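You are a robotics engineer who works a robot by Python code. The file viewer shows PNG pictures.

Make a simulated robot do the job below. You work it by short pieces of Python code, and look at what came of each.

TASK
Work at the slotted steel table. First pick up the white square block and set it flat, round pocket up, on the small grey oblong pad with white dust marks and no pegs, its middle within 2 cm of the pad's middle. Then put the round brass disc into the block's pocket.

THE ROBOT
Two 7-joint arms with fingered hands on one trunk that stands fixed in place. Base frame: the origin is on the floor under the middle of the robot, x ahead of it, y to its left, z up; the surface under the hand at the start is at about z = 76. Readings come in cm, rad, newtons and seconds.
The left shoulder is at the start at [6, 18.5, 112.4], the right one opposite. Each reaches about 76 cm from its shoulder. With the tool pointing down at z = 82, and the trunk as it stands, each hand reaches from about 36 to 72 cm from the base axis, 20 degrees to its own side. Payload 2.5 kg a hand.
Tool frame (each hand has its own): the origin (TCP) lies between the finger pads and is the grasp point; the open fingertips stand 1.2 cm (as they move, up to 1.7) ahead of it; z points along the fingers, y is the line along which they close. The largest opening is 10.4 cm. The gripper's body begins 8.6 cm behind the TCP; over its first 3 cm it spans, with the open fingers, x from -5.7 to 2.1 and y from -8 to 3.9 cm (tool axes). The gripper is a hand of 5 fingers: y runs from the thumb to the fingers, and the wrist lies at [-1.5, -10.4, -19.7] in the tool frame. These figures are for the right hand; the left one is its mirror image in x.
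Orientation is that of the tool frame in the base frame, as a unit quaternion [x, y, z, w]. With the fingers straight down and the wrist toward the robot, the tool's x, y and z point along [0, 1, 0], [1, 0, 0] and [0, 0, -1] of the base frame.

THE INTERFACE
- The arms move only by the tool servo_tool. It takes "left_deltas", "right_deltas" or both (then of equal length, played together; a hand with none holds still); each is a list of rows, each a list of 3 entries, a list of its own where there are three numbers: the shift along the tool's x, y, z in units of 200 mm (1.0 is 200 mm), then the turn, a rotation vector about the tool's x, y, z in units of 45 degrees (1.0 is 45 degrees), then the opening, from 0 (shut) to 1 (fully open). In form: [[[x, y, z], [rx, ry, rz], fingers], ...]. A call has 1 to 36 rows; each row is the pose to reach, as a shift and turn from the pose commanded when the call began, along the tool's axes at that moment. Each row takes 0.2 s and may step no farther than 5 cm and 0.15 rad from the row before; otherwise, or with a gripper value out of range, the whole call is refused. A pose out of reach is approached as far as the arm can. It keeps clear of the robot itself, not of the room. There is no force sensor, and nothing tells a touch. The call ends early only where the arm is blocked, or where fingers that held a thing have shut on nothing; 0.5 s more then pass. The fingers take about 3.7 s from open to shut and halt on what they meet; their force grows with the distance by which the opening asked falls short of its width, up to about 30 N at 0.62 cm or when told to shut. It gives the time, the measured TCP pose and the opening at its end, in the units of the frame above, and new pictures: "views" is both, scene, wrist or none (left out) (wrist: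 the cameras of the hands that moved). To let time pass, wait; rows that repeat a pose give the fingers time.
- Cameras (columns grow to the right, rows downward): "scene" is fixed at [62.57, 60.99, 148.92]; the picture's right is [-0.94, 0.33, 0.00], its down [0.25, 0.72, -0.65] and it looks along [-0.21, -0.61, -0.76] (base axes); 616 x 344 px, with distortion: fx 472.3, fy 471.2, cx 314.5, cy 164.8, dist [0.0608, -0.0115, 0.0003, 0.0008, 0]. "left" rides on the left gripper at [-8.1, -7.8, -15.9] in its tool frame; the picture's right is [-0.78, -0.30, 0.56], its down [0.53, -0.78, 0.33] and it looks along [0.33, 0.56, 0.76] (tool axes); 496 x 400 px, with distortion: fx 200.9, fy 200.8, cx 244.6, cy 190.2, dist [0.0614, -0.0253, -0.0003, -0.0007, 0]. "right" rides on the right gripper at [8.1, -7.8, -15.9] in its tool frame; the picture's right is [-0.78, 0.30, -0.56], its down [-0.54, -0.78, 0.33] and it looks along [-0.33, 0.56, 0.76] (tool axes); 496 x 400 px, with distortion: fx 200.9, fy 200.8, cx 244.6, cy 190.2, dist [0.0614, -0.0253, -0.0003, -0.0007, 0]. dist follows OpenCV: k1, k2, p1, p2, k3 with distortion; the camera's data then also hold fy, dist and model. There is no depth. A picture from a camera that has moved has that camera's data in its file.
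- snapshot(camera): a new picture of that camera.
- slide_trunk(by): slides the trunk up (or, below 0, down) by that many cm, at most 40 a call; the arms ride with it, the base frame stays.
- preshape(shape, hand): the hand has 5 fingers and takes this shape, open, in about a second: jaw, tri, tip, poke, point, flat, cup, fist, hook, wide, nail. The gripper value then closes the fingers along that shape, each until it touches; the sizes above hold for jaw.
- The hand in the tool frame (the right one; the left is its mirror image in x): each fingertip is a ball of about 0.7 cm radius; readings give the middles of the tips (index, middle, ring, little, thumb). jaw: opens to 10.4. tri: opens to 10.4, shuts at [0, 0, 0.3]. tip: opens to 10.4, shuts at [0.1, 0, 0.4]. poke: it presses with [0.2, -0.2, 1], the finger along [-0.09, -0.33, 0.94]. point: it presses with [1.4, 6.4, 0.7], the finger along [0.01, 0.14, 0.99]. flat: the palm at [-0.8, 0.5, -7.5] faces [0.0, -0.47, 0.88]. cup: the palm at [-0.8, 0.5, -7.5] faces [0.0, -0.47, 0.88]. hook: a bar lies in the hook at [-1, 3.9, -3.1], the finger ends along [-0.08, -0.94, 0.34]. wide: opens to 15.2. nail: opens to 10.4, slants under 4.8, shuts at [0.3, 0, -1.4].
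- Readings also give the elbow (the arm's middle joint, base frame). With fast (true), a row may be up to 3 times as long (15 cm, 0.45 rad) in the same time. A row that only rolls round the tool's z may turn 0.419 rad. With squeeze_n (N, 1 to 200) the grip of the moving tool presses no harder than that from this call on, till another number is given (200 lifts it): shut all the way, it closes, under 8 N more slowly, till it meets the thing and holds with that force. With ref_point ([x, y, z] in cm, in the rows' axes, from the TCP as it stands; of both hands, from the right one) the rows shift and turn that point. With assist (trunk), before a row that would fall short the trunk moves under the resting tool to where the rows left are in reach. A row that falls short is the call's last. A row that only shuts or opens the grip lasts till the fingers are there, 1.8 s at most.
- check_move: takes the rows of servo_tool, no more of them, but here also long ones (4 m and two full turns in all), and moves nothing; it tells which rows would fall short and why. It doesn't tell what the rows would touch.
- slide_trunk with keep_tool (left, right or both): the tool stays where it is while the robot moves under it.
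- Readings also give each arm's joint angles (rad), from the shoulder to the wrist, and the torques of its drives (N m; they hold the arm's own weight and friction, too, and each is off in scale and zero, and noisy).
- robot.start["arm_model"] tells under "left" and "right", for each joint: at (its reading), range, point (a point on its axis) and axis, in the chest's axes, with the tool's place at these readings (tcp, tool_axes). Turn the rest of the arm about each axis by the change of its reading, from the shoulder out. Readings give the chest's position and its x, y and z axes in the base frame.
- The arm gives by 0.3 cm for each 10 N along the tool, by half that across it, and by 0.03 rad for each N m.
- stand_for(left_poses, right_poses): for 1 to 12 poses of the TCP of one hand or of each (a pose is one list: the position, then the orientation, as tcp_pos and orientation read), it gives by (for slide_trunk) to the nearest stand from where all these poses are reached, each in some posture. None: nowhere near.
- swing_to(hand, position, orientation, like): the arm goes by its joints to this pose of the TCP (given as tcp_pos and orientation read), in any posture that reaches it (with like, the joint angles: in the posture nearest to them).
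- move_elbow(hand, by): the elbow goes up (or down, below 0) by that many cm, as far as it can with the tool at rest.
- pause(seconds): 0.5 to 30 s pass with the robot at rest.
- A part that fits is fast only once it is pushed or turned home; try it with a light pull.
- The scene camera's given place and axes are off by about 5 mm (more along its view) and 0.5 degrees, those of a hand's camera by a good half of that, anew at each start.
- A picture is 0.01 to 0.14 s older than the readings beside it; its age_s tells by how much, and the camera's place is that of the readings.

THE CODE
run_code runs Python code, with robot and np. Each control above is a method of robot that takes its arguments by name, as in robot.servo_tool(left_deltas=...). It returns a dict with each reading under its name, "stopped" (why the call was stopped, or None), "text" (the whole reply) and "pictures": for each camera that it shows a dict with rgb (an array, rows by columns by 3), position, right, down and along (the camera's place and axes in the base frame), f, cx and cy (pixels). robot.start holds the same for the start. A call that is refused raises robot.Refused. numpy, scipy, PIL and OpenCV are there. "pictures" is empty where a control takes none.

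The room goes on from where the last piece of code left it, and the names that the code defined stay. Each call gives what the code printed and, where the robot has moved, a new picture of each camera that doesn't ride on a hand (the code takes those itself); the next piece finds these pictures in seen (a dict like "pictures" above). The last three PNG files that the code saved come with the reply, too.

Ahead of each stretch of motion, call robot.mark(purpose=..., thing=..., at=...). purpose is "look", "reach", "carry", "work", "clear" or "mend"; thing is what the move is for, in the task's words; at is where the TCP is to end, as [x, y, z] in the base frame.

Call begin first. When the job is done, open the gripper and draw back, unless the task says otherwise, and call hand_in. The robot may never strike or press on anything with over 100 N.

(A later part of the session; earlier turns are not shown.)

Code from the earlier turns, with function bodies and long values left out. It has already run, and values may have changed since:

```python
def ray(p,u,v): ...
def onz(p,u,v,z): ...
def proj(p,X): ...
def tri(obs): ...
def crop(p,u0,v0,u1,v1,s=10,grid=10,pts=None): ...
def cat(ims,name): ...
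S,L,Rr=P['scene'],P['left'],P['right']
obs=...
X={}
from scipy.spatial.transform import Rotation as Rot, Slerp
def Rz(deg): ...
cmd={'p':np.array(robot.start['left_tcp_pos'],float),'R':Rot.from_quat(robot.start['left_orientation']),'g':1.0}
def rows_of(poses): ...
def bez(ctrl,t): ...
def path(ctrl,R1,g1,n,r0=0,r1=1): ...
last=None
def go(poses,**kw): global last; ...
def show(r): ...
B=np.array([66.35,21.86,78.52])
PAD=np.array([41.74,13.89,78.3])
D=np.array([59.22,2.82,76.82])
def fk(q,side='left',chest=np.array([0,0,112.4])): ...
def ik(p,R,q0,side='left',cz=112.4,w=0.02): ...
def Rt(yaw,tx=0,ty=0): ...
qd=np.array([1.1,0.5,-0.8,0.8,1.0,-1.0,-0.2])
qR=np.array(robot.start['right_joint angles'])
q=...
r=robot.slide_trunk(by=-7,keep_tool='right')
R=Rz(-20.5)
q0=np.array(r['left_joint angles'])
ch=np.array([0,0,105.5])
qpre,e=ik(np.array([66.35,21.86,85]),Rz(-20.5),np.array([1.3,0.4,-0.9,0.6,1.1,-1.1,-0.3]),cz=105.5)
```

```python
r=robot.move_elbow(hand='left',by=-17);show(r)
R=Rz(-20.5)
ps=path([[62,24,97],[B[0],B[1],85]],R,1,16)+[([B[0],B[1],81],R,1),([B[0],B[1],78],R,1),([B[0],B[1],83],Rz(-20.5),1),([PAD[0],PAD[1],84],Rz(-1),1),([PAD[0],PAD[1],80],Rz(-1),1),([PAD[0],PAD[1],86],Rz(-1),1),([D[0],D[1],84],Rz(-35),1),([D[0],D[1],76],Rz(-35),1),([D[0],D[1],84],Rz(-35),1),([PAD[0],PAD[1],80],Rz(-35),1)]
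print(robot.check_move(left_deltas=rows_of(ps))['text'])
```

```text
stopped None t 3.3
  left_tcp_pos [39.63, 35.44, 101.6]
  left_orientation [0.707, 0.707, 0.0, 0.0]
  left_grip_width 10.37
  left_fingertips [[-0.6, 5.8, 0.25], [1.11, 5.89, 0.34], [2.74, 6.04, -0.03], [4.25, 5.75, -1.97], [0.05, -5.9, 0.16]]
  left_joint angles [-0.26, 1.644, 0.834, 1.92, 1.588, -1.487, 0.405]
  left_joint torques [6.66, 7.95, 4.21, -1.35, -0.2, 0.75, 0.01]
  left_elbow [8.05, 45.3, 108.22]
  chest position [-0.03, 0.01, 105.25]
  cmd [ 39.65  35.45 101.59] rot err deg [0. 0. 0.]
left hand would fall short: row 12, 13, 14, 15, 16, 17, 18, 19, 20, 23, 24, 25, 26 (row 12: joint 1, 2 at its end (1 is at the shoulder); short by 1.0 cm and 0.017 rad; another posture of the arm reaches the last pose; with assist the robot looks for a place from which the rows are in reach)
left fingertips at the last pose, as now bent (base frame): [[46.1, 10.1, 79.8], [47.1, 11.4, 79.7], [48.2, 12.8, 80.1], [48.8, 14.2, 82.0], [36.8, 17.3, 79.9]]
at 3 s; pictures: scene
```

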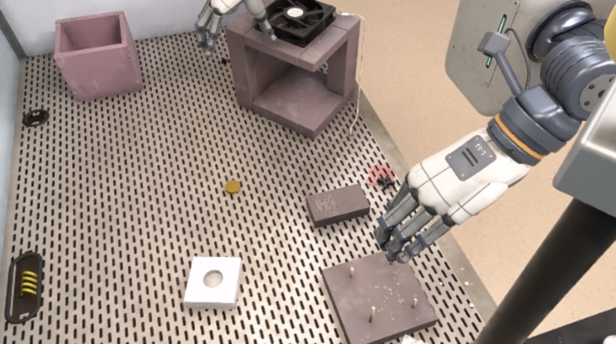

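```python
R=Rz(-20.5)
tail=[([B[0],B[1],81],R,1),([B[0],B[1],78],R,1)]
for ctrl in ([[40,35,88]],[[40,38,90],[52,32,87]],[[40,41,92],[50,36,86]],[[38,42,92],[46,38,85]],[[36,38,88],[45,32,86]],[[44,42,94],[55,38,86]],[[36,44,88],[46,42,84]],[[45,32,88]]):
    ps=path(ctrl+[[B[0],B[1],85]],R,1,18,r0=0.3)+tail
    print(ctrl,robot.check_move(left_deltas=rows_of(ps))['text'].split('\n')[0])
```

```text
[[40, 35, 88]] left hand would fall short: row 15, 16, 17, 18, 19, 20 (row 15: joint 1, 2 at its end (1 is at the shoulder); short by 2.1 cm and 0.035 rad; another posture of the arm reaches the last pose; with assist the robot looks for a place from which the rows are in reach)
[[40, 38, 90], [52, 32, 87]] every row is in reach
[[40, 41, 92], [50, 36, 86]] left hand would fall short: row 14, 15, 16, 17, 18, 19, 20 (row 14: joint 1, 2 at its end (1 is at the shoulder); short by 0.4 cm and 0.0 rad; another posture of the arm reaches the last pose; with assist the robot looks for a place from which the rows are in reach)
[[38, 42, 92], [46, 38, 85]] every row is in reach
[[36, 38, 88], [45, 32, 86]] every row is in reach
[[44, 42, 94], [55, 38, 86]] left hand would fall short: row 14, 15, 16, 17, 18, 19, 20 (row 14: joint 1, 2 at its end (1 is at the shoulder); short by 1.4 cm and 0.017 rad; another posture of the arm reaches the last pose; with assist the robot looks for a place from which the rows are in reach)
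[[36, 44, 88], [46, 42, 84]] every row is in reach
[[45, 32, 88]] left hand would fall short: row 15, 16, 17, 18, 19, 20 (row 15: joint 1, 2 at its end (1 is at the shoulder); short by 2.1 cm and 0.035 rad; another posture of the arm reaches the last pose; with assist the robot looks for a place from which the rows are in reach)
at 3 s; pictures: scene
```

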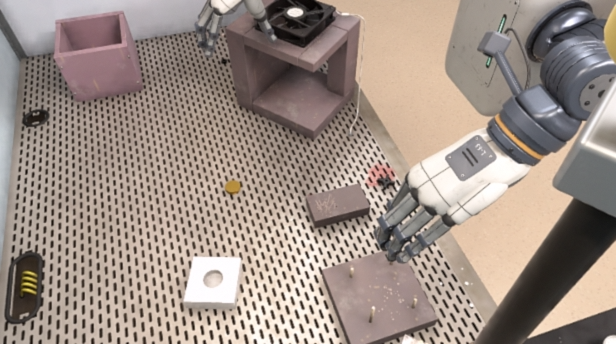

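```python
print('peg',tri([(S,373,307),(L,303,229.5)]),tri([(S,352,267),(L,342,213.5)]))
tail2=tail+[([B[0],B[1],83],Rz(-20.5),1),([PAD[0],PAD[1],84],Rz(-1),1),([PAD[0],PAD[1],80],Rz(-1),1),([PAD[0],PAD[1],86],Rz(-1),1),([D[0],D[1],84],Rz(-35),1),([D[0],D[1],76],Rz(-35),1),([D[0],D[1],84],Rz(-35),1),([PAD[0],PAD[1],80],Rz(-35),1)]
for ctrl in ([[36,38,88],[45,32,86]],[[37,37,88],[45,32,87]],[[38,37,88],[44,33,87]],[[39,36,88],[44,33,87]],[[39,38,88],[44,34,87]],[[38,39,89],[45,34,87]],[[39.6,35.5,88],[42,34,87]]):
  for n in (18,22):
    ps=path(ctrl+[[B[0],B[1],85]],R,1,n,r0=0.3)+tail2
    print(ctrl,n,robot.check_move(left_deltas=rows_of(ps))['text'].split('\n')[0][:150])
```

```text
peg (array([45.12, 36.6 , 83.42]), [0.05011244867986661, 0.05011244867987481]) (array([45.  , 28.65, 81.21]), [0.03952726931445291, 0.03952726931444901])
[[36, 38, 88], [45, 32, 86]] 18 every row is in reach
[[36, 38, 88], [45, 32, 86]] 22 every row is in reach
[[37, 37, 88], [45, 32, 87]] 18 every row is in reach
[[37, 37, 88], [45, 32, 87]] 22 every row is in reach
[[38, 37, 88], [44, 33, 87]] 18 every row is in reach
[[38, 37, 88], [44, 33, 87]] 22 every row is in reach
[[39, 36, 88], [44, 33, 87]] 18 every row is in reach
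[[39, 36, 88], [44, 33, 87]] 22 every row is in reach
[[39, 38, 88], [44, 34, 87]] 18 every row is in reach
[[39, 38, 88], [44, 34, 87]] 22 every row is in reach
[[38, 39, 89], [45, 34, 87]] 18 every row is in reach
[[38, 39, 89], [45, 34, 87]] 22 every row is in reach
[[39.6, 35.5, 88], [42, 34, 87]] 18 every row is in reach
[[39.6, 35.5, 88], [42, 34, 87]] 22 every row is in reach
at 3 s; pictures: scene
```

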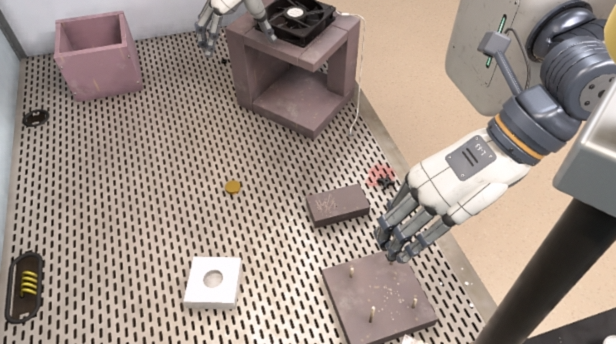

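```python
ps=path([[39,37,88],[44,33,87],[B[0],B[1],85]],R,1,20,r0=0.3)
t=robot.check_move(left_deltas=rows_of(ps+tail))['text'];print(t)
if t.startswith('every'):
    r=go(ps,views='both')
    L1=r['pictures']['left']
    crop(L1,0,0,496,400,3,grid=20,pts=proj(L1,np.array([X[k] for k in X]))).save('a.png')
```

```text
every row is in reach
left fingertips at the last pose, as now bent (base frame): [[71.5, 19.3, 77.8], [72.2, 20.9, 77.7], [72.9, 22.4, 78.1], [73.1, 23.9, 80.0], [60.7, 24.0, 77.9]]
stopped None t 8.6
  left_tcp_pos [66.27, 22.03, 84.98]
  left_orientation [0.822, 0.57, -0.001, -0.002]
  left_grip_width 10.37
  left_fingertips [[-0.6, 5.8, 0.25], [1.11, 5.89, 0.34], [2.74, 6.04, -0.03], [4.25, 5.75, -1.97], [0.05, -5.9, 0.16]]
  left_joint angles [1.312, 0.346, -0.613, 0.606, 0.908, -1.189, -0.344]
  left_joint torques [17.05, 0.79, 1.92, 5.38, 0.13, 0.73, 0.09]
  left_elbow [31.76, 26.31, 100.46]
  chest position [-0.02, -0.0, 105.3]
  cmd [66.35 21.86 85.  ] rot err deg [ 0.12  0.22 -0.02]
at 9 s; pictures: scene, a.png
```

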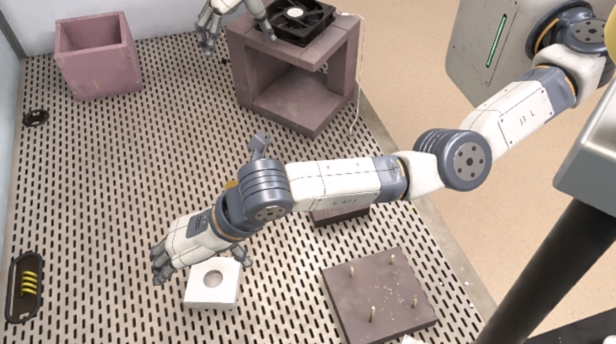

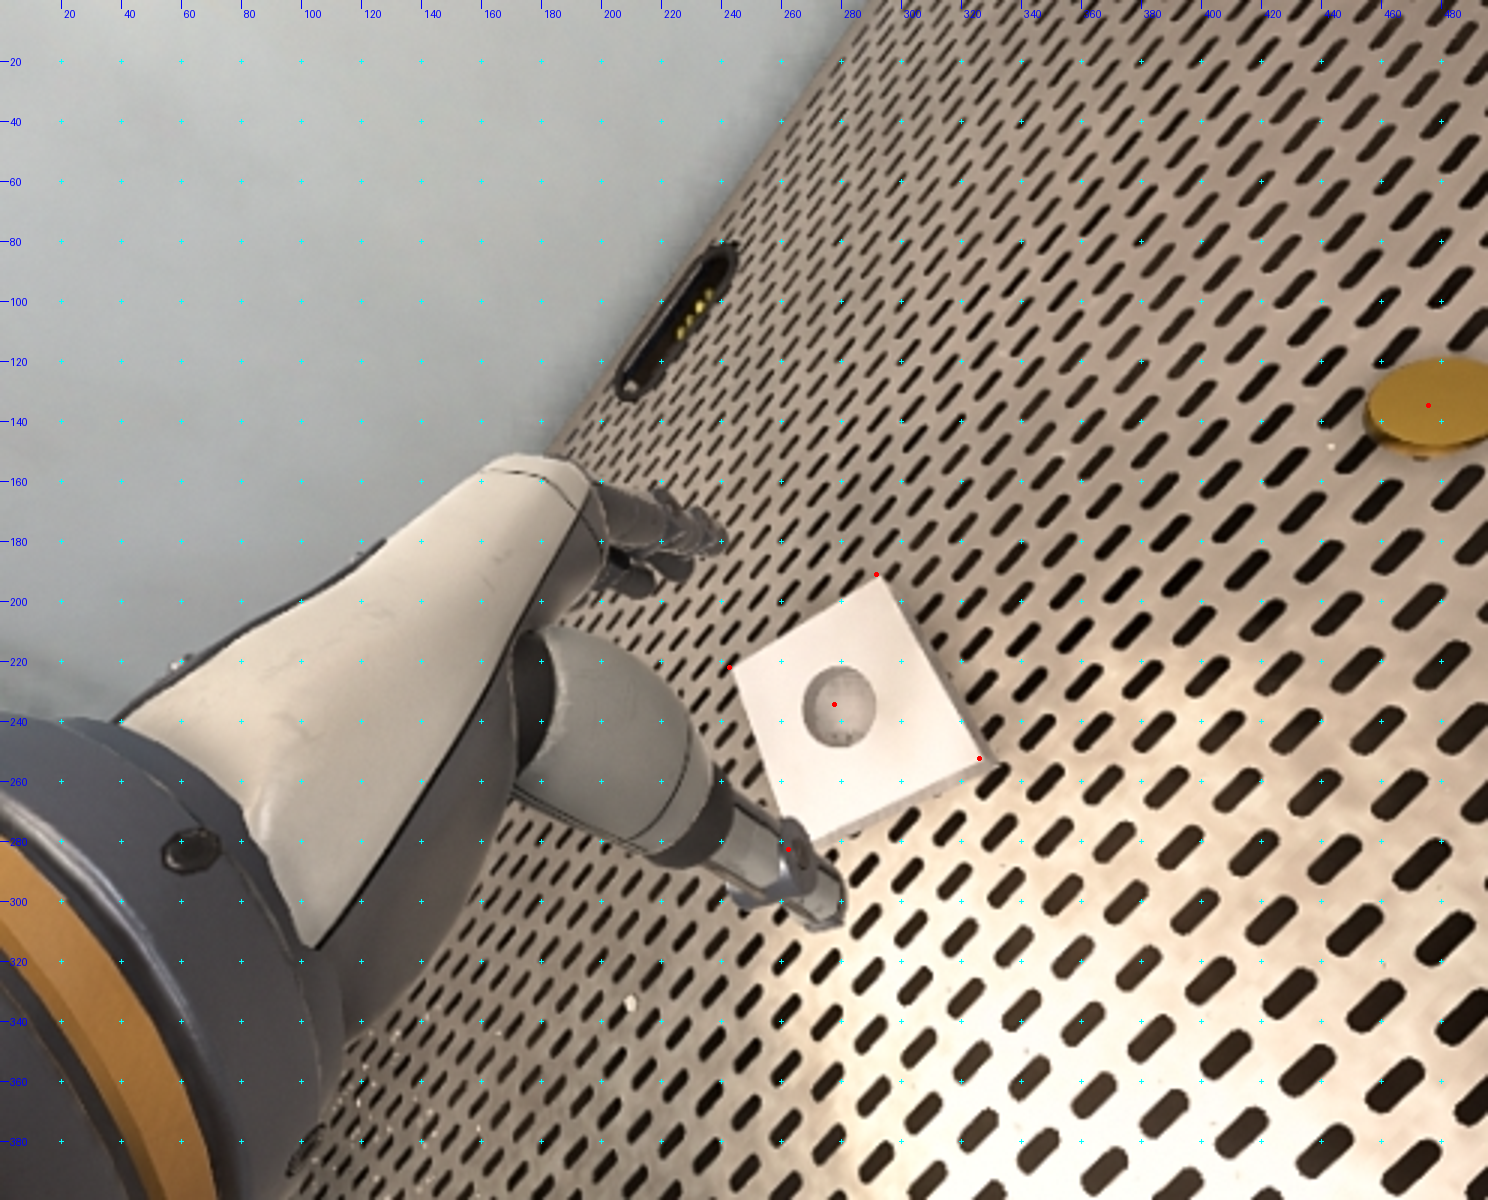

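```python
L1=robot.snapshot(camera='left')['pictures']['left']; rL1=last
crop(L1,232,180,342,290,9).save('a.png')
print(tri(obs['pocket']+[(L1,279.2,235)]),onz(L1,279.2,235,78.5))
for uv in [(292.5,191.3),(327.5,253),(243,222)]:print(onz(L1,*uv,78.5))
```

```text
(array([66.34, 21.81, 78.53]), [0.07230637164284373, 0.1040752511390374, 0.06170751603698448, 0.1352362703050365]) [66.22 21.76 78.5 ]
[68.63 16.71 78.5 ]
[61.11 19.47 78.5 ]
[71.42 24.14 78.5 ]
at 9 s; pictures: a.png
```

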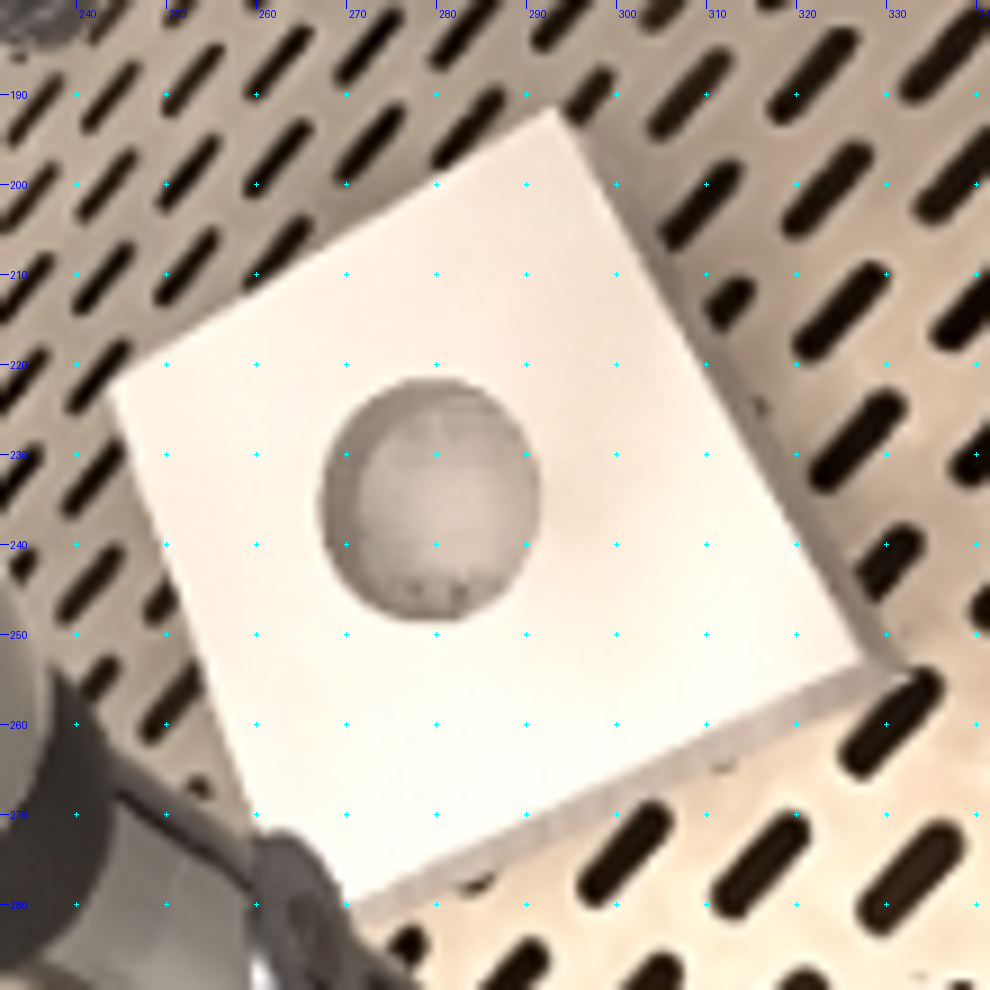

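```python
ps=path([[66.33,21.63,78.05]],R,1,6)
ps+= [(ps[-1][0],R,0.6)]
r=go(ps,squeeze_n=18,views='both')
L2=r['pictures']['left'];S2=r['pictures']['scene'];R2=robot.snapshot(camera='right')['pictures']['right']
cat([crop(L2,160,140,340,320,4,20),crop(S2,140,220,280,330,5,20)],'a.png');crop(R2,0,0,160,130,6,20).save('b.png')
```

```text
stopped None t 11.3
  left_tcp_pos [66.24, 21.76, 78.15]
  left_orientation [0.822, 0.57, -0.002, -0.002]
  left_grip_width 7.71
  left_fingertips [[-0.54, 4.38, 0.43], [1.11, 4.57, 0.37], [2.76, 4.53, 0.0], [4.29, 4.22, -1.2], [-0.13, -4.43, 0.37]]
  left_joint angles [1.222, 0.302, -0.597, 0.497, 0.909, -1.031, -0.424]
  left_joint torques [17.62, 0.36, 1.79, 4.93, 0.2, 0.8, 0.02]
  left_elbow [30.99, 25.24, 98.22]
  chest position [-0.02, 0.01, 105.3]
  cmd [66.33 21.63 78.05] rot err deg [ 0.06  0.32 -0.02]
at 11 s; pictures: scene, a.png, b.png
```

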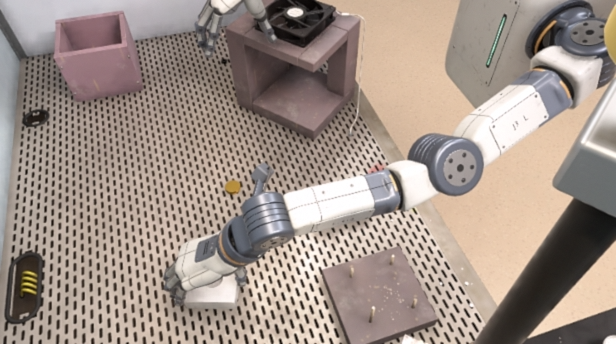

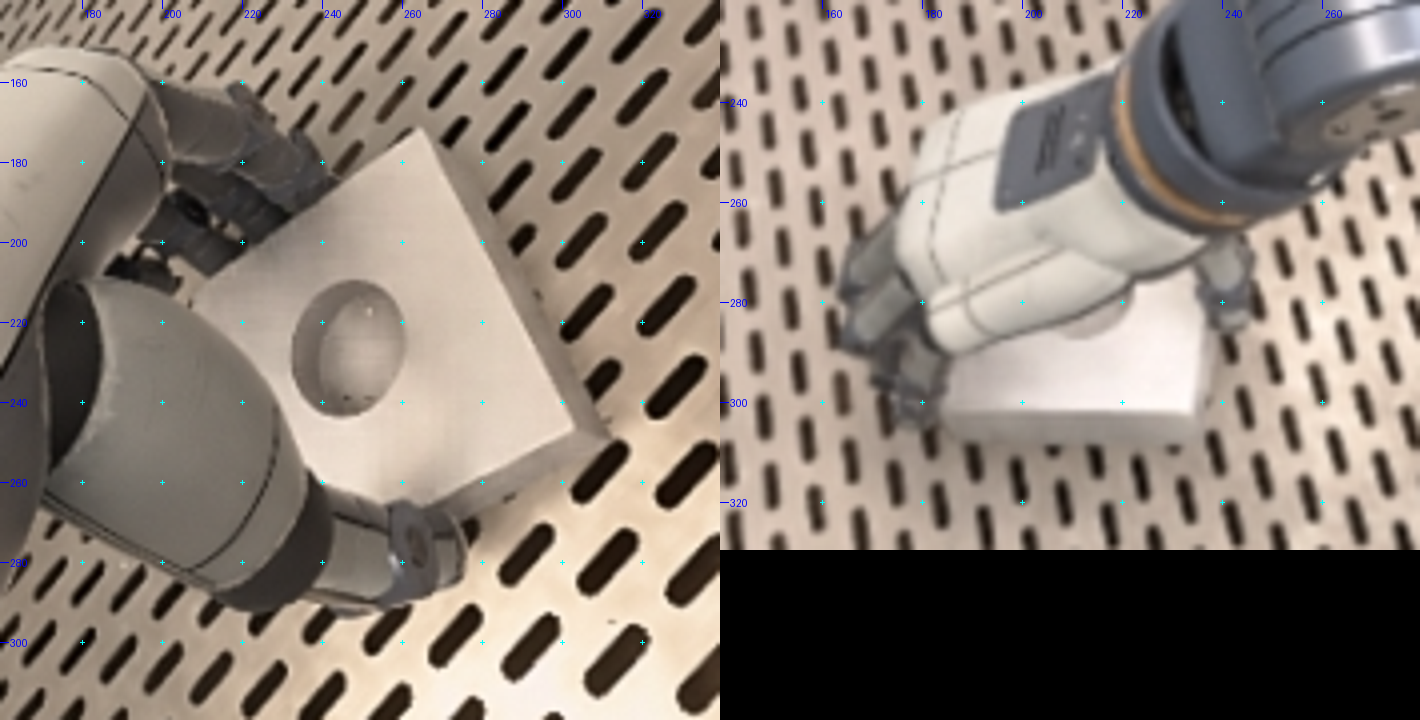

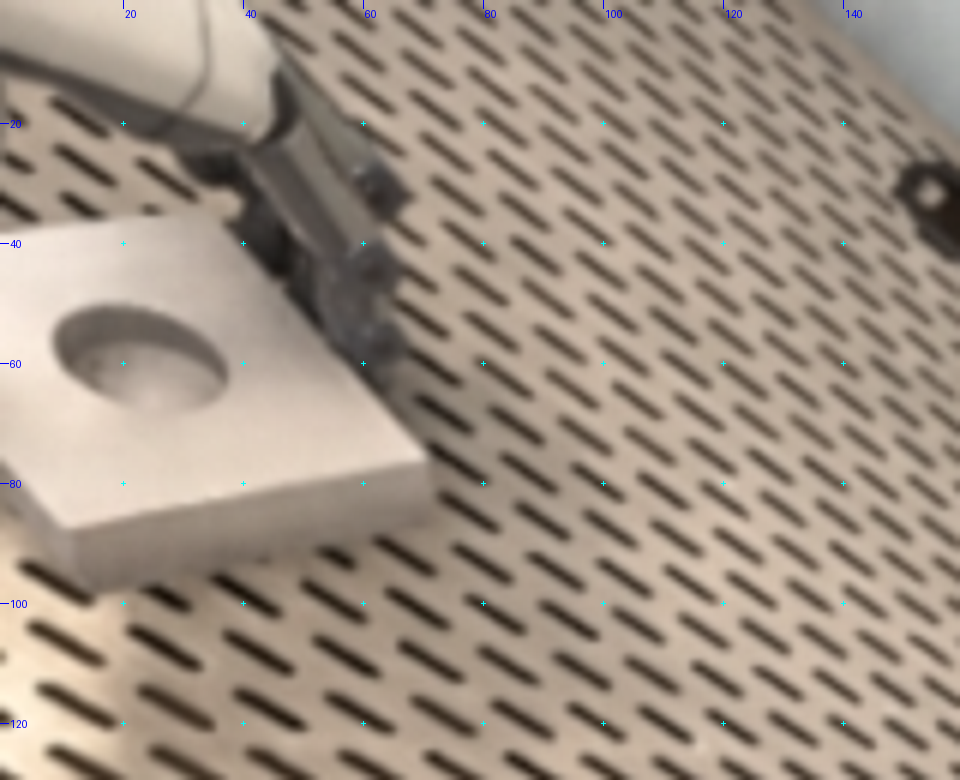

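```python
robot.mark(purpose='carry',thing='white square block',at=[41.74,13.89,80.2])
Rp=Rz(-1.2)
ps=path([[66.33,21.63,87],[60,20,87],[43,14,88],[PAD[0],PAD[1],82.6]],Rp,0.6,20,r0=0.15,r1=0.9)
t=robot.check_move(left_deltas=rows_of(ps))['text'];print(t)
if t.startswith('every'):
    r=go(ps,views='both')
    L3=r['pictures']['left'];S3=r['pictures']['scene']
    pc=np.array([X[k] for k in X if k[:2] in('p+','p-')])
    cat([crop(L3,160,140,360,340,4,20,pts=proj(L3,pc)),crop(S3,280,140,400,250,7,10,pts=proj(S3,pc))],'a.png')
```

```text
every row is in reach
left fingertips at the last pose, as now bent (base frame): [[46.0, 13.2, 82.3], [46.2, 14.9, 82.3], [46.2, 16.6, 82.7], [45.9, 18.1, 83.9], [37.3, 13.9, 82.3]]
stopped stopped in row 11 (left hand): the held thing left the tool; the commanded pose is now the measured one t 13.9
  left_tcp_pos [55.52, 18.14, 86.58]
  left_orientation [0.773, 0.634, 0.002, -0.002]
  left_grip_width 6.2
  left_fingertips [[-0.59, 3.8, 0.42], [1.12, 3.76, 0.35], [2.81, 3.88, 0.01], [4.29, 4.09, -1.27], [0.03, -3.9, 0.29]]
  left_joint angles [0.97, 0.611, -0.604, 1.606, 0.785, -1.503, 0.34]
  left_joint torques [13.98, 1.18, 3.58, 3.02, -0.13, 0.59, -0.03]
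  left_elbow [25.71, 33.17, 93.82]
  chest position [-0.02, 0.01, 105.23]
  cmd [41.74 13.89 82.6 ] rot err deg [  0.32  -0.   -10.08]
at 14 s; pictures: scene, a.png
```

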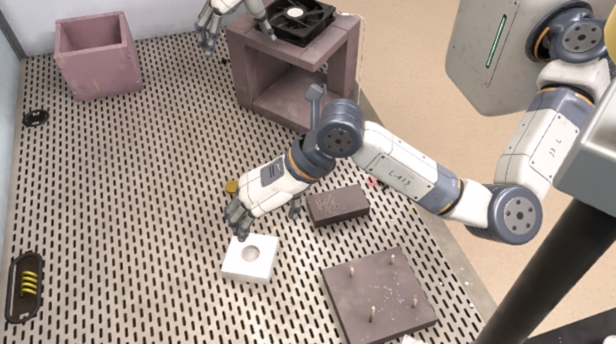

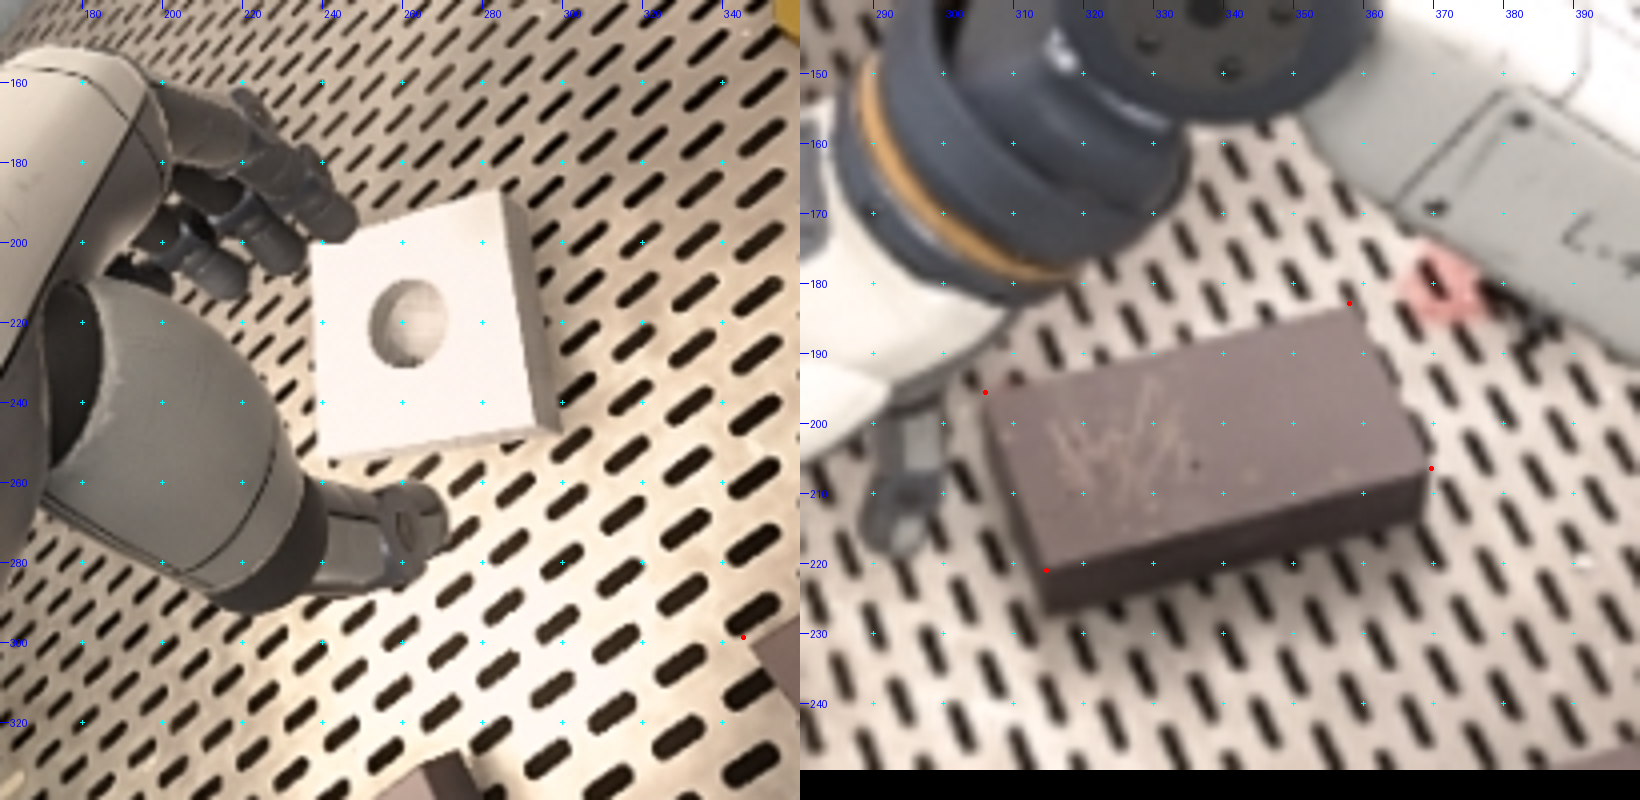

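```python
cmd['p']=np.array(r['left_tcp_pos'],float);cmd['R']=Rot.from_quat(r['left_orientation'])
def snaps():
    out=[]
    for c in ['scene','left','right']:
        rr=robot.snapshot(camera=c);out.append(rr['pictures'][c])
    return out,rr
(S4,L4,R4),rr=snaps();print(rr['text'])
cat([crop(L4,220,170,320,270,8,10),crop(S4,205,220,295,300,8,10)],'a.png');crop(R4,0,0,200,250,4,20).save('b.png')
cat([crop(L3,220,170,320,270,8,10),crop(S3,205,220,295,300,8,10)],'c.png')
```

```text
taken
at 14 s; pictures: a.png, b.png, c.png
```

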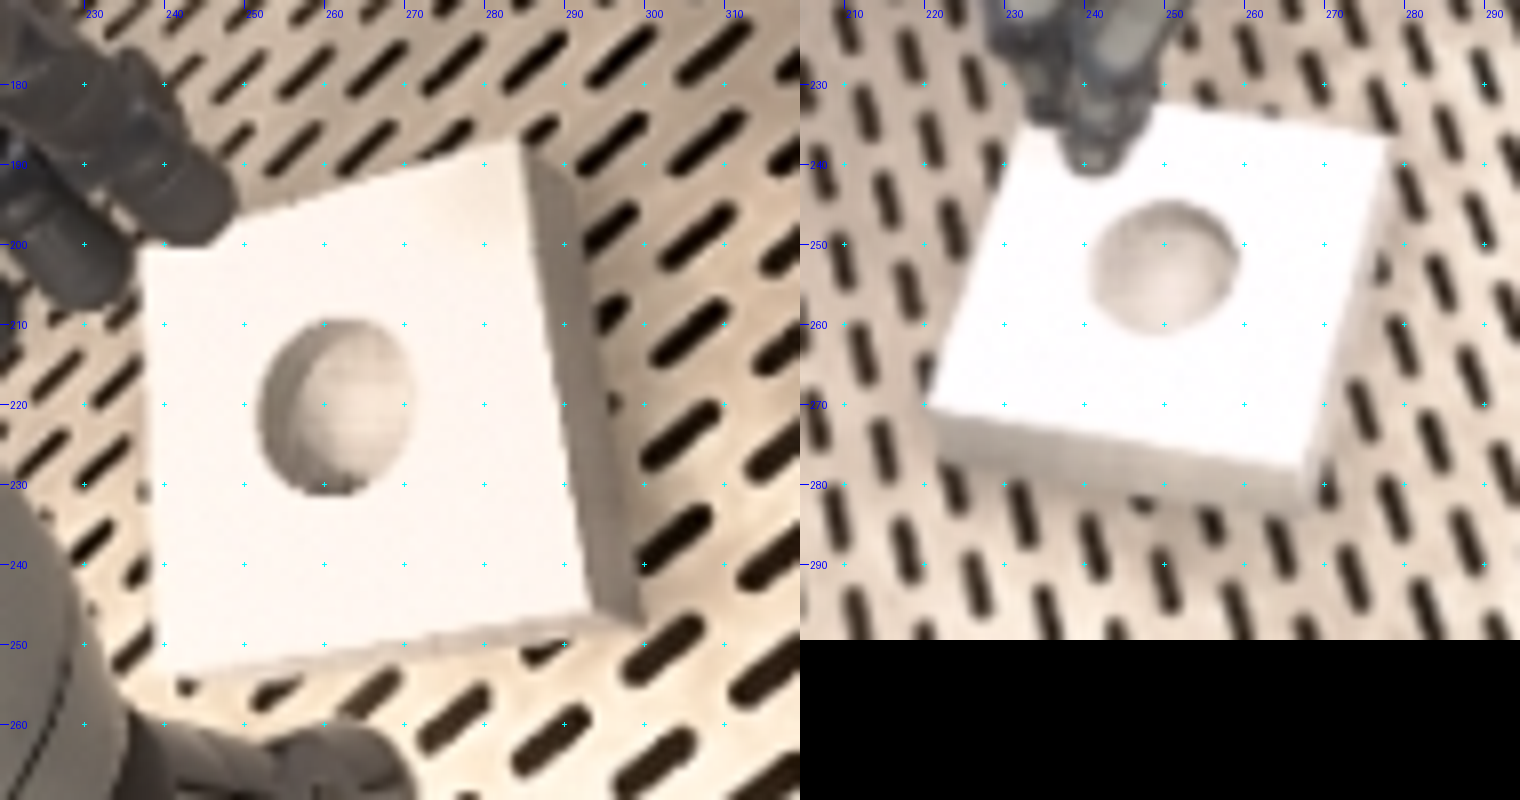

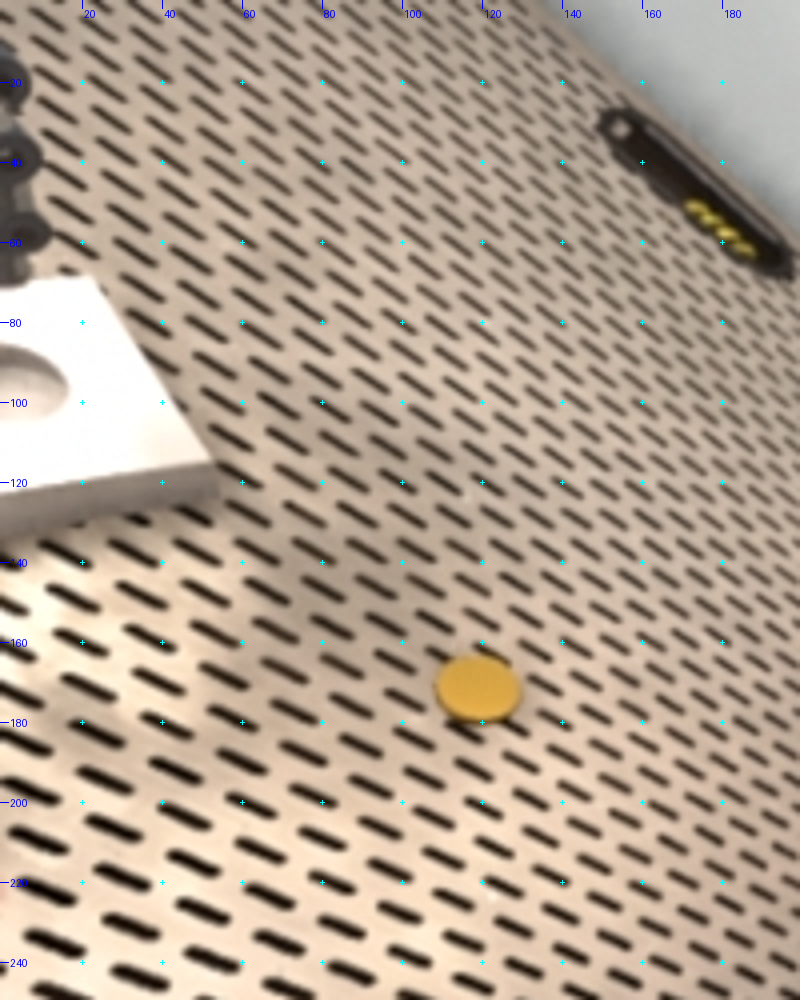

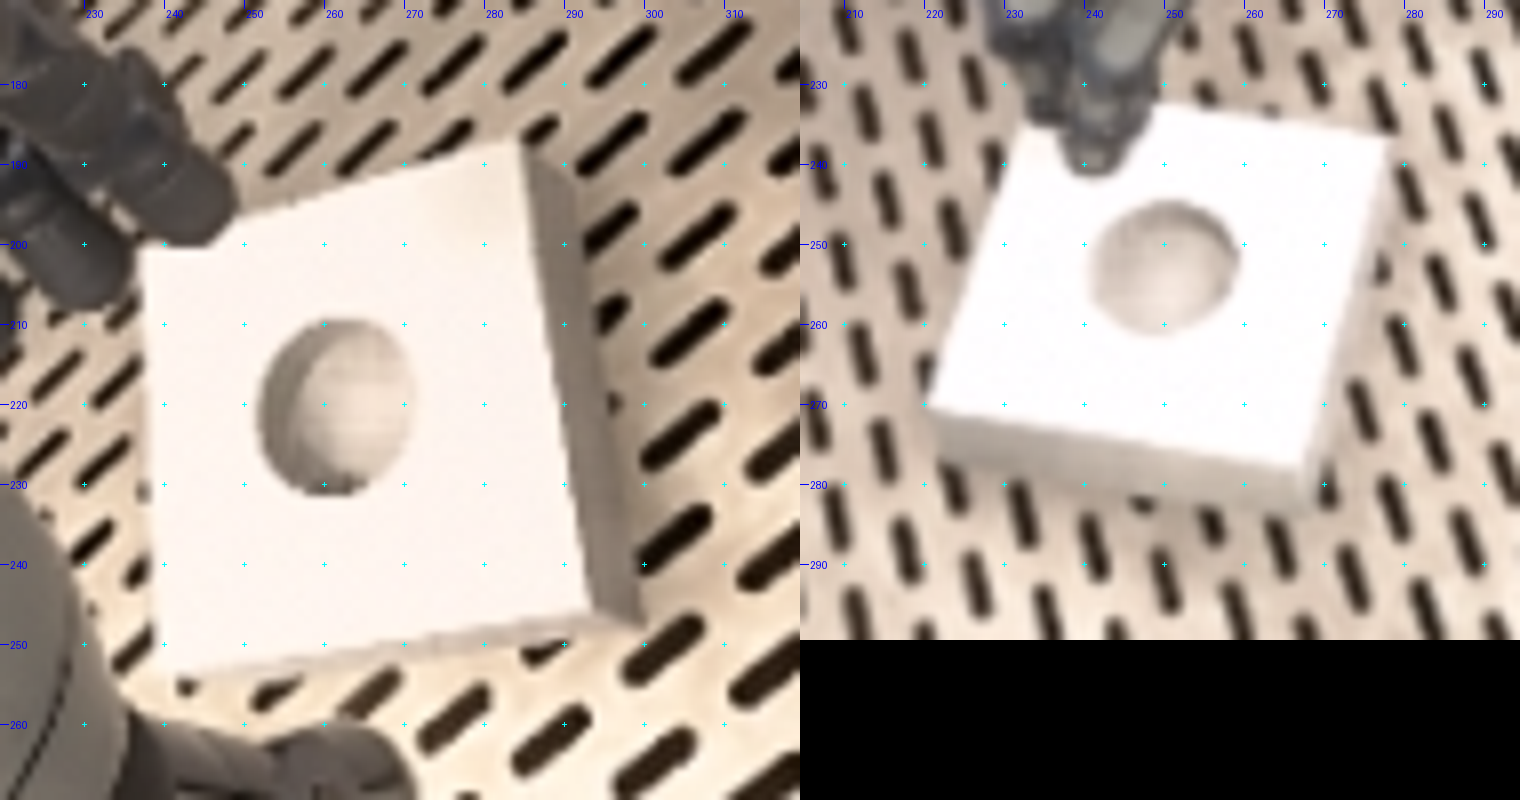

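```python
o2={'+x+y':[(S4,220.3,270.2),(L4,236.8,200.3),(R4,22.5,68.3)],
'+x-y':[(L4,284.2,186.7),(R4,52.3,114.7)],
'-x-y':[(S4,278,236.2),(L4,293.3,245.3)],
'-x+y':[(S4,267,278.1),(L4,238.7,254)],
'pocket':[(S4,250,252.8),(L4,261.4,220.3)],
'-x-y bottom':[(L4,299.8,247.8),(S4,277.8,243)]}
X2={}
for k,o in o2.items():
    X2[k],e=tri(o);print(k,X2[k],np.array(e))
for a,b in [('-x-y','+x-y'),('-x+y','+x+y'),('-x-y','-x+y'),('+x-y','+x+y')]:
    d=X2[b]-X2[a];print(np.linalg.norm(d),np.degrees(np.arctan2(d[1],d[0])))
for h in (2,2.2,2.4,2.6): print(h,proj(L4,X2['-x-y']-[0,0,h])-proj(L4,X2['-x-y']),proj(L2,X['b-x-y']-[0,0,h])-proj(L2,X['b-x-y']))
print(tri([(L,321.7,133.2),(L1,279.2,235),(L2,246.4,226.5)]))
crop(L2,250,160,330,290,8,10).save('a.png')
```

```text
+x+y [64.96 20.78 78.61] [0.06 0.04 0.08]
+x-y [61.19 13.92 78.32] [0.06 0.06]
-x-y [54.14 17.66 78.48] [0.05 0.05]
-x+y [58.   24.72 78.56] [0.1 0.1]
pocket [59.51 19.26 78.53] [0.05 0.05]
-x-y bottom [54.22 17.66 76.23] [0.15 0.15]
7.980525873892097 -27.9617191984436
8.001320910446072 -29.48892159181665
8.04736099097003 61.35705093202878
7.839222110060659 61.197341835807094
2 [[5.95 2.  ]] [[8.16 2.74]]
2.2 [[6.5  2.19]] [[8.9  2.99]]
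2.4 [[7.05 2.38]] [[9.63 3.24]]
2.6 [[7.6  2.56]] [[10.34  3.48]]
(array([66.34, 21.84, 78.43]), [0.10018389525303621, 0.1026570057686687, 0.007805702399809755])
at 14 s; pictures: a.png
```

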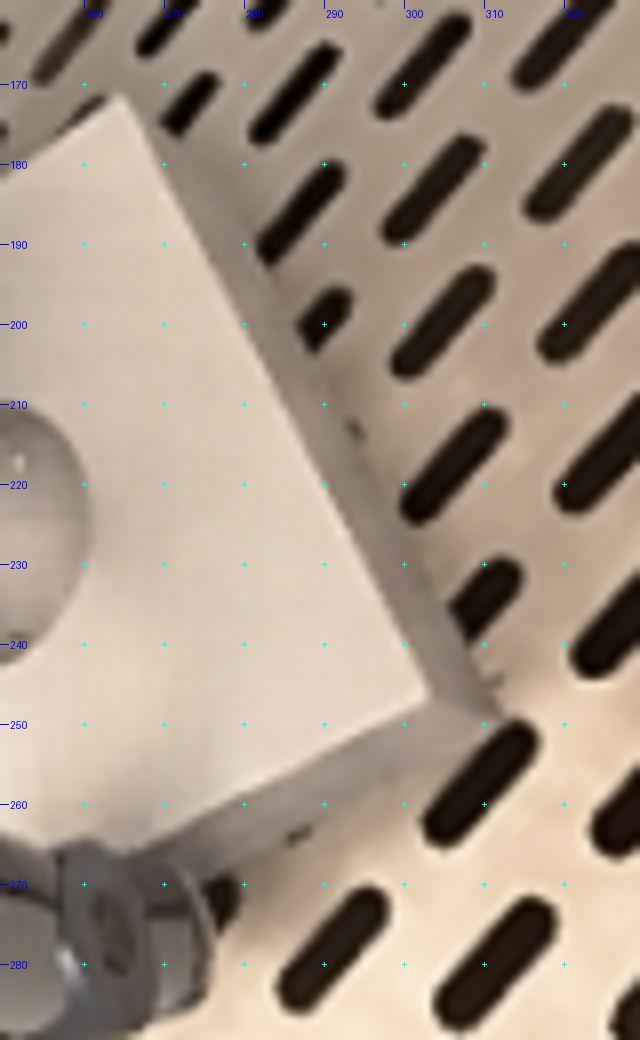

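```python
def go(poses,**kw):
    global last
    r=robot.servo_tool(left_deltas=rows_of(poses),**kw)
    cmd['p'],cmd['R'],cmd['g']=np.array(poses[-1][0],float),poses[-1][1],poses[-1][2]
    if r['stopped']:
        cmd['p']=np.array(r['left_tcp_pos'],float);cmd['R']=Rot.from_quat(r['left_orientation'])
    last=r;show(r);return r
Rb=Rz(-28.7);B2=np.array([59.53,19.25,77.5])+Rb.apply([-0.45,0,0])
robot.mark(purpose='mend',thing='white square block',at=B2.tolist())
ps=path([[B2[0],B2[1],86],[B2[0],B2[1],84],[B2[0],B2[1],80.2]],Rb,1,11,r1=0.8)
ps=[(p,Q,1.0) for p,Q,g in ps]
r=go(ps,squeeze_n=200,views='both')
L5=r['pictures']['left'];S5=r['pictures']['scene']
cat([crop(L5,180,150,340,320,5,10,pts=proj(L5,np.array(list(X2.values())))),crop(S5,190,210,310,310,6,10)],'a.png')
```

```text
stopped None t 16.6
  left_tcp_pos [59.32, 18.94, 80.07]
  left_orientation [0.86, 0.51, 0.0, 0.001]
  left_grip_width 9.71
  left_fingertips [[-0.6, 5.8, 0.27], [1.04, 5.89, 0.36], [2.79, 5.96, 0.03], [4.34, 5.7, -1.82], [0.02, -5.91, 0.26]]
  left_joint angles [0.963, 0.541, -0.611, 1.223, 0.967, -1.248, -0.194]
  left_joint torques [13.95, 2.36, 3.54, 4.45, 0.09, 0.65, 0.06]
  left_elbow [26.3, 31.7, 93.2]
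  chest position [-0.02, 0.01, 105.23]
  cmd [59.31 18.86 80.2 ] rot err deg [-0.1  -0.06  0.04]
at 17 s; pictures: scene, a.png
```

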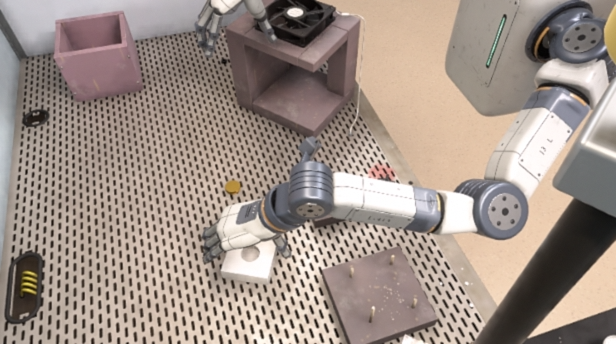

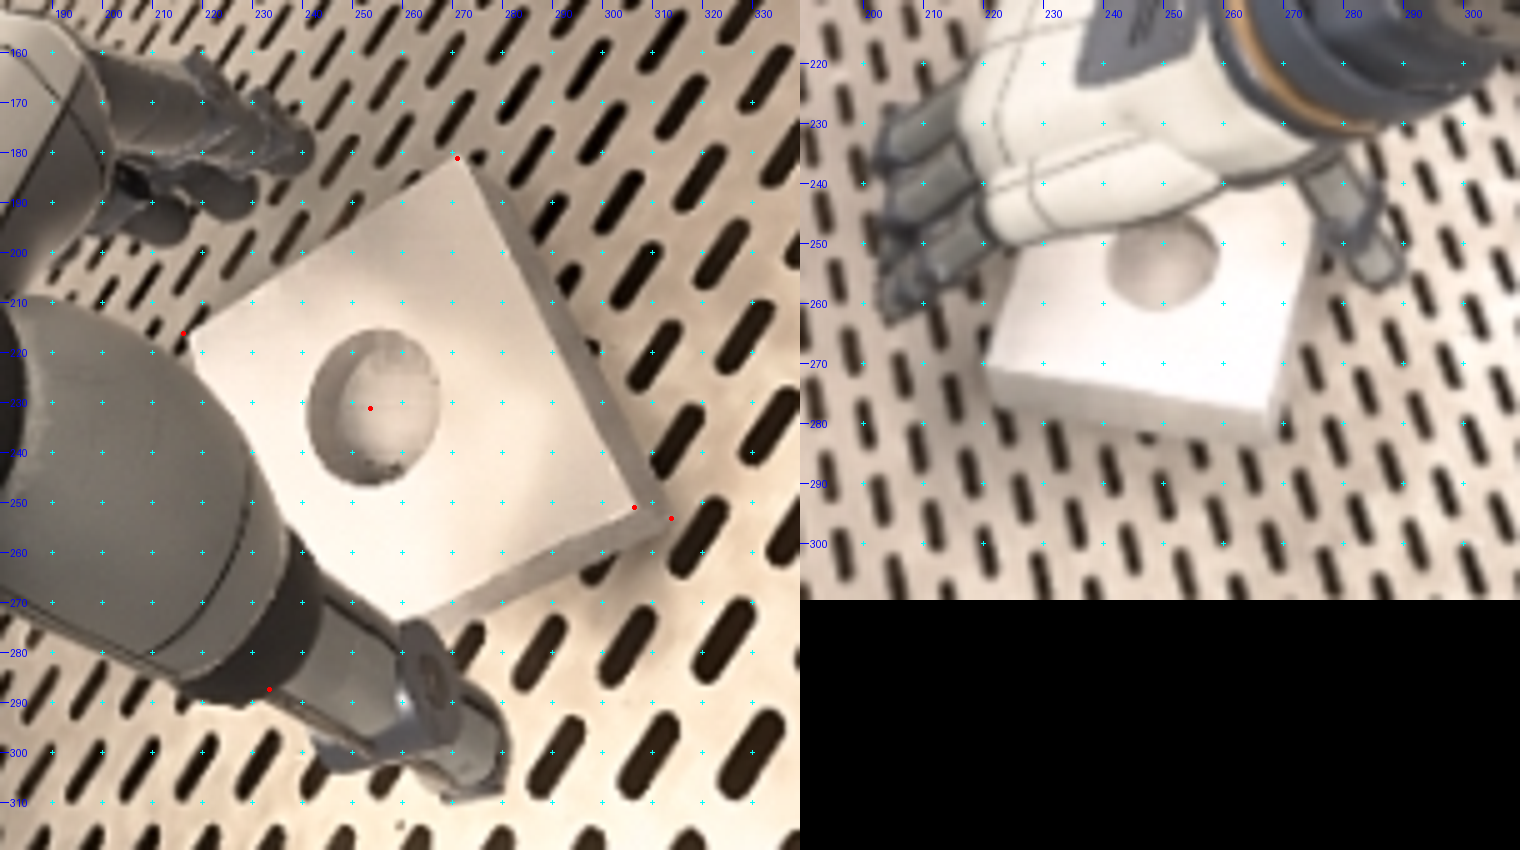

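```python
ps=path([[B2[0],B2[1],77.5]],Rb,1,4)
ps+=[(ps[-1][0],Rb,0.0)]
r=go(ps,views='both');rG=r
L6=r['pictures']['left'];S6=r['pictures']['scene']
cat([crop(L6,180,150,340,320,5,10,pts=proj(L6,np.array(list(X2.values())))),crop(S6,190,210,310,310,6,10)],'a.png')
```

```text
stopped None t 22.1
  left_tcp_pos [59.36, 18.99, 77.46]
  left_orientation [0.86, 0.511, 0.001, 0.0]
  left_grip_width 6.94
  left_fingertips [[-0.61, 4.43, 0.39], [1.07, 4.5, 0.42], [2.77, 4.56, -0.04], [4.32, 4.32, -1.25], [-0.15, -4.29, 0.34]]
  left_joint angles [0.918, 0.529, -0.616, 1.192, 0.955, -1.185, -0.22]
  left_joint torques [15.13, 1.22, 3.39, 4.17, 0.16, 0.64, 0.06]
  left_elbow [26.17, 31.26, 92.23]
  chest position [-0.02, 0.01, 105.23]
  cmd [59.31 18.86 77.5 ] rot err deg [ 0.06 -0.1   0.14]
at 22 s; pictures: scene, a.png
```

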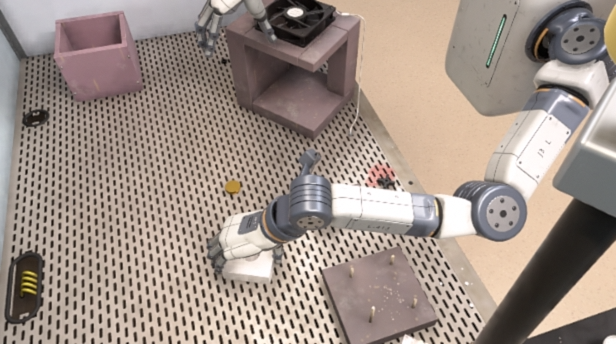

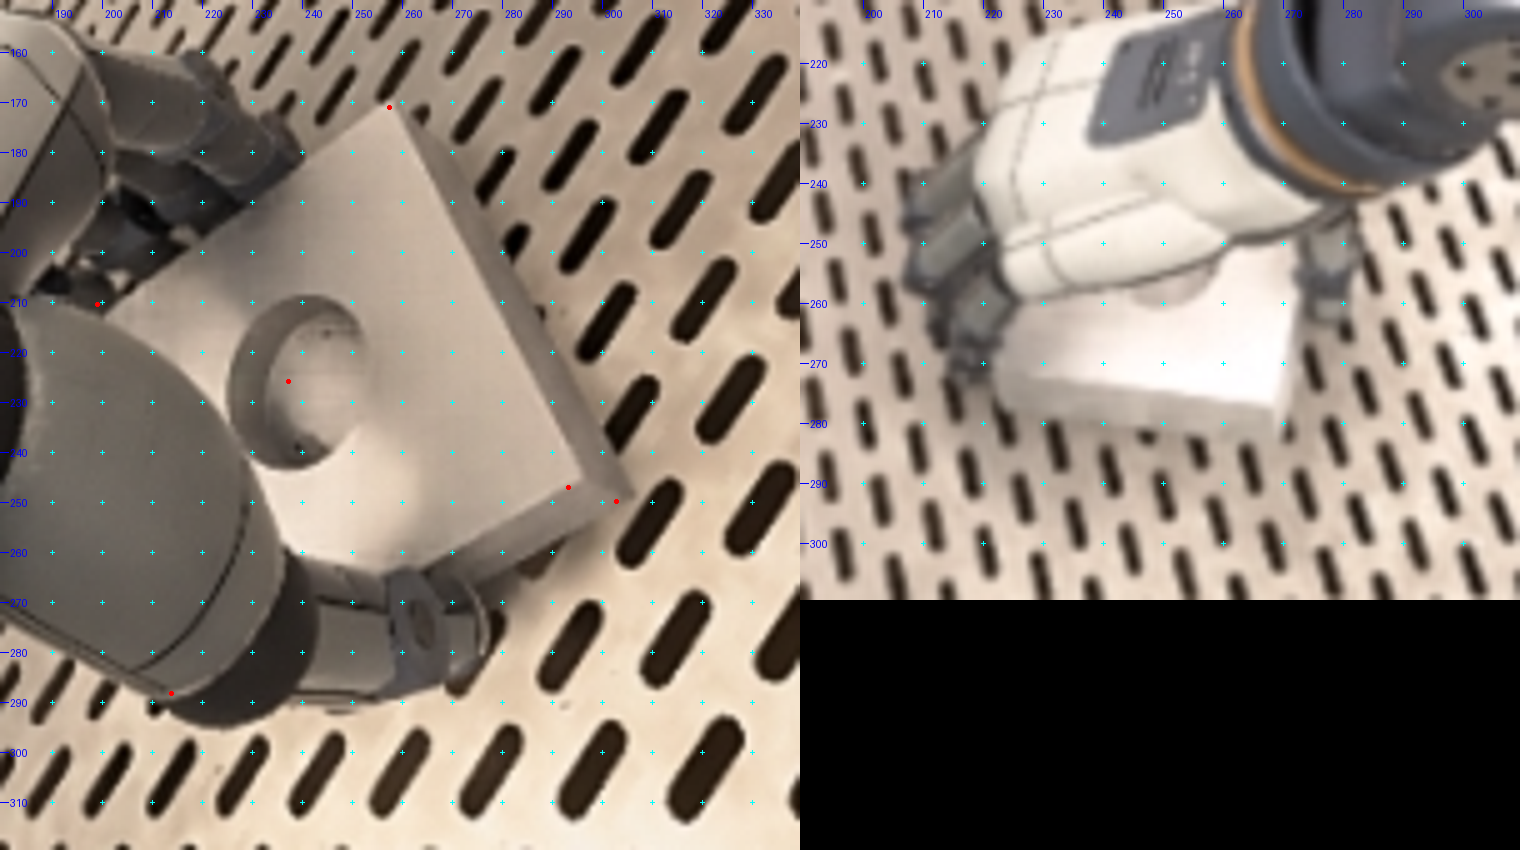

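```python
robot.mark(purpose='carry',thing='white square block',at=[41.74,13.55,79.5])
ps=path([[B2[0],B2[1],80.0]],Rb,0,6)
r=go(ps,views='both')
L7=r['pictures']['left'];S7=r['pictures']['scene']
cat([crop(L6,180,150,340,320,5,10),crop(L7,180,150,340,320,5,10)],'a.png')
```

```text
stopped None t 23.6
  left_tcp_pos [59.3, 18.99, 79.84]
  left_orientation [0.86, 0.511, 0.0, 0.001]
  left_grip_width 6.63
  left_fingertips [[-0.61, 4.43, 0.39], [1.07, 4.5, 0.42], [2.77, 4.56, -0.04], [4.16, 4.42, -1.32], [-0.11, -4.32, 0.3]]
  left_joint angles [0.955, 0.539, -0.606, 1.225, 0.962, -1.243, -0.195]
  left_joint torques [16.09, 2.04, 4.0, 4.71, 0.19, 0.77, -0.02]
  left_elbow [26.05, 31.38, 93.12]
  chest position [-0.01, 0.01, 105.23]
  cmd [59.31 18.86 80.  ] rot err deg [-0.1  -0.06  0.14]
at 24 s; pictures: scene, a.png
```

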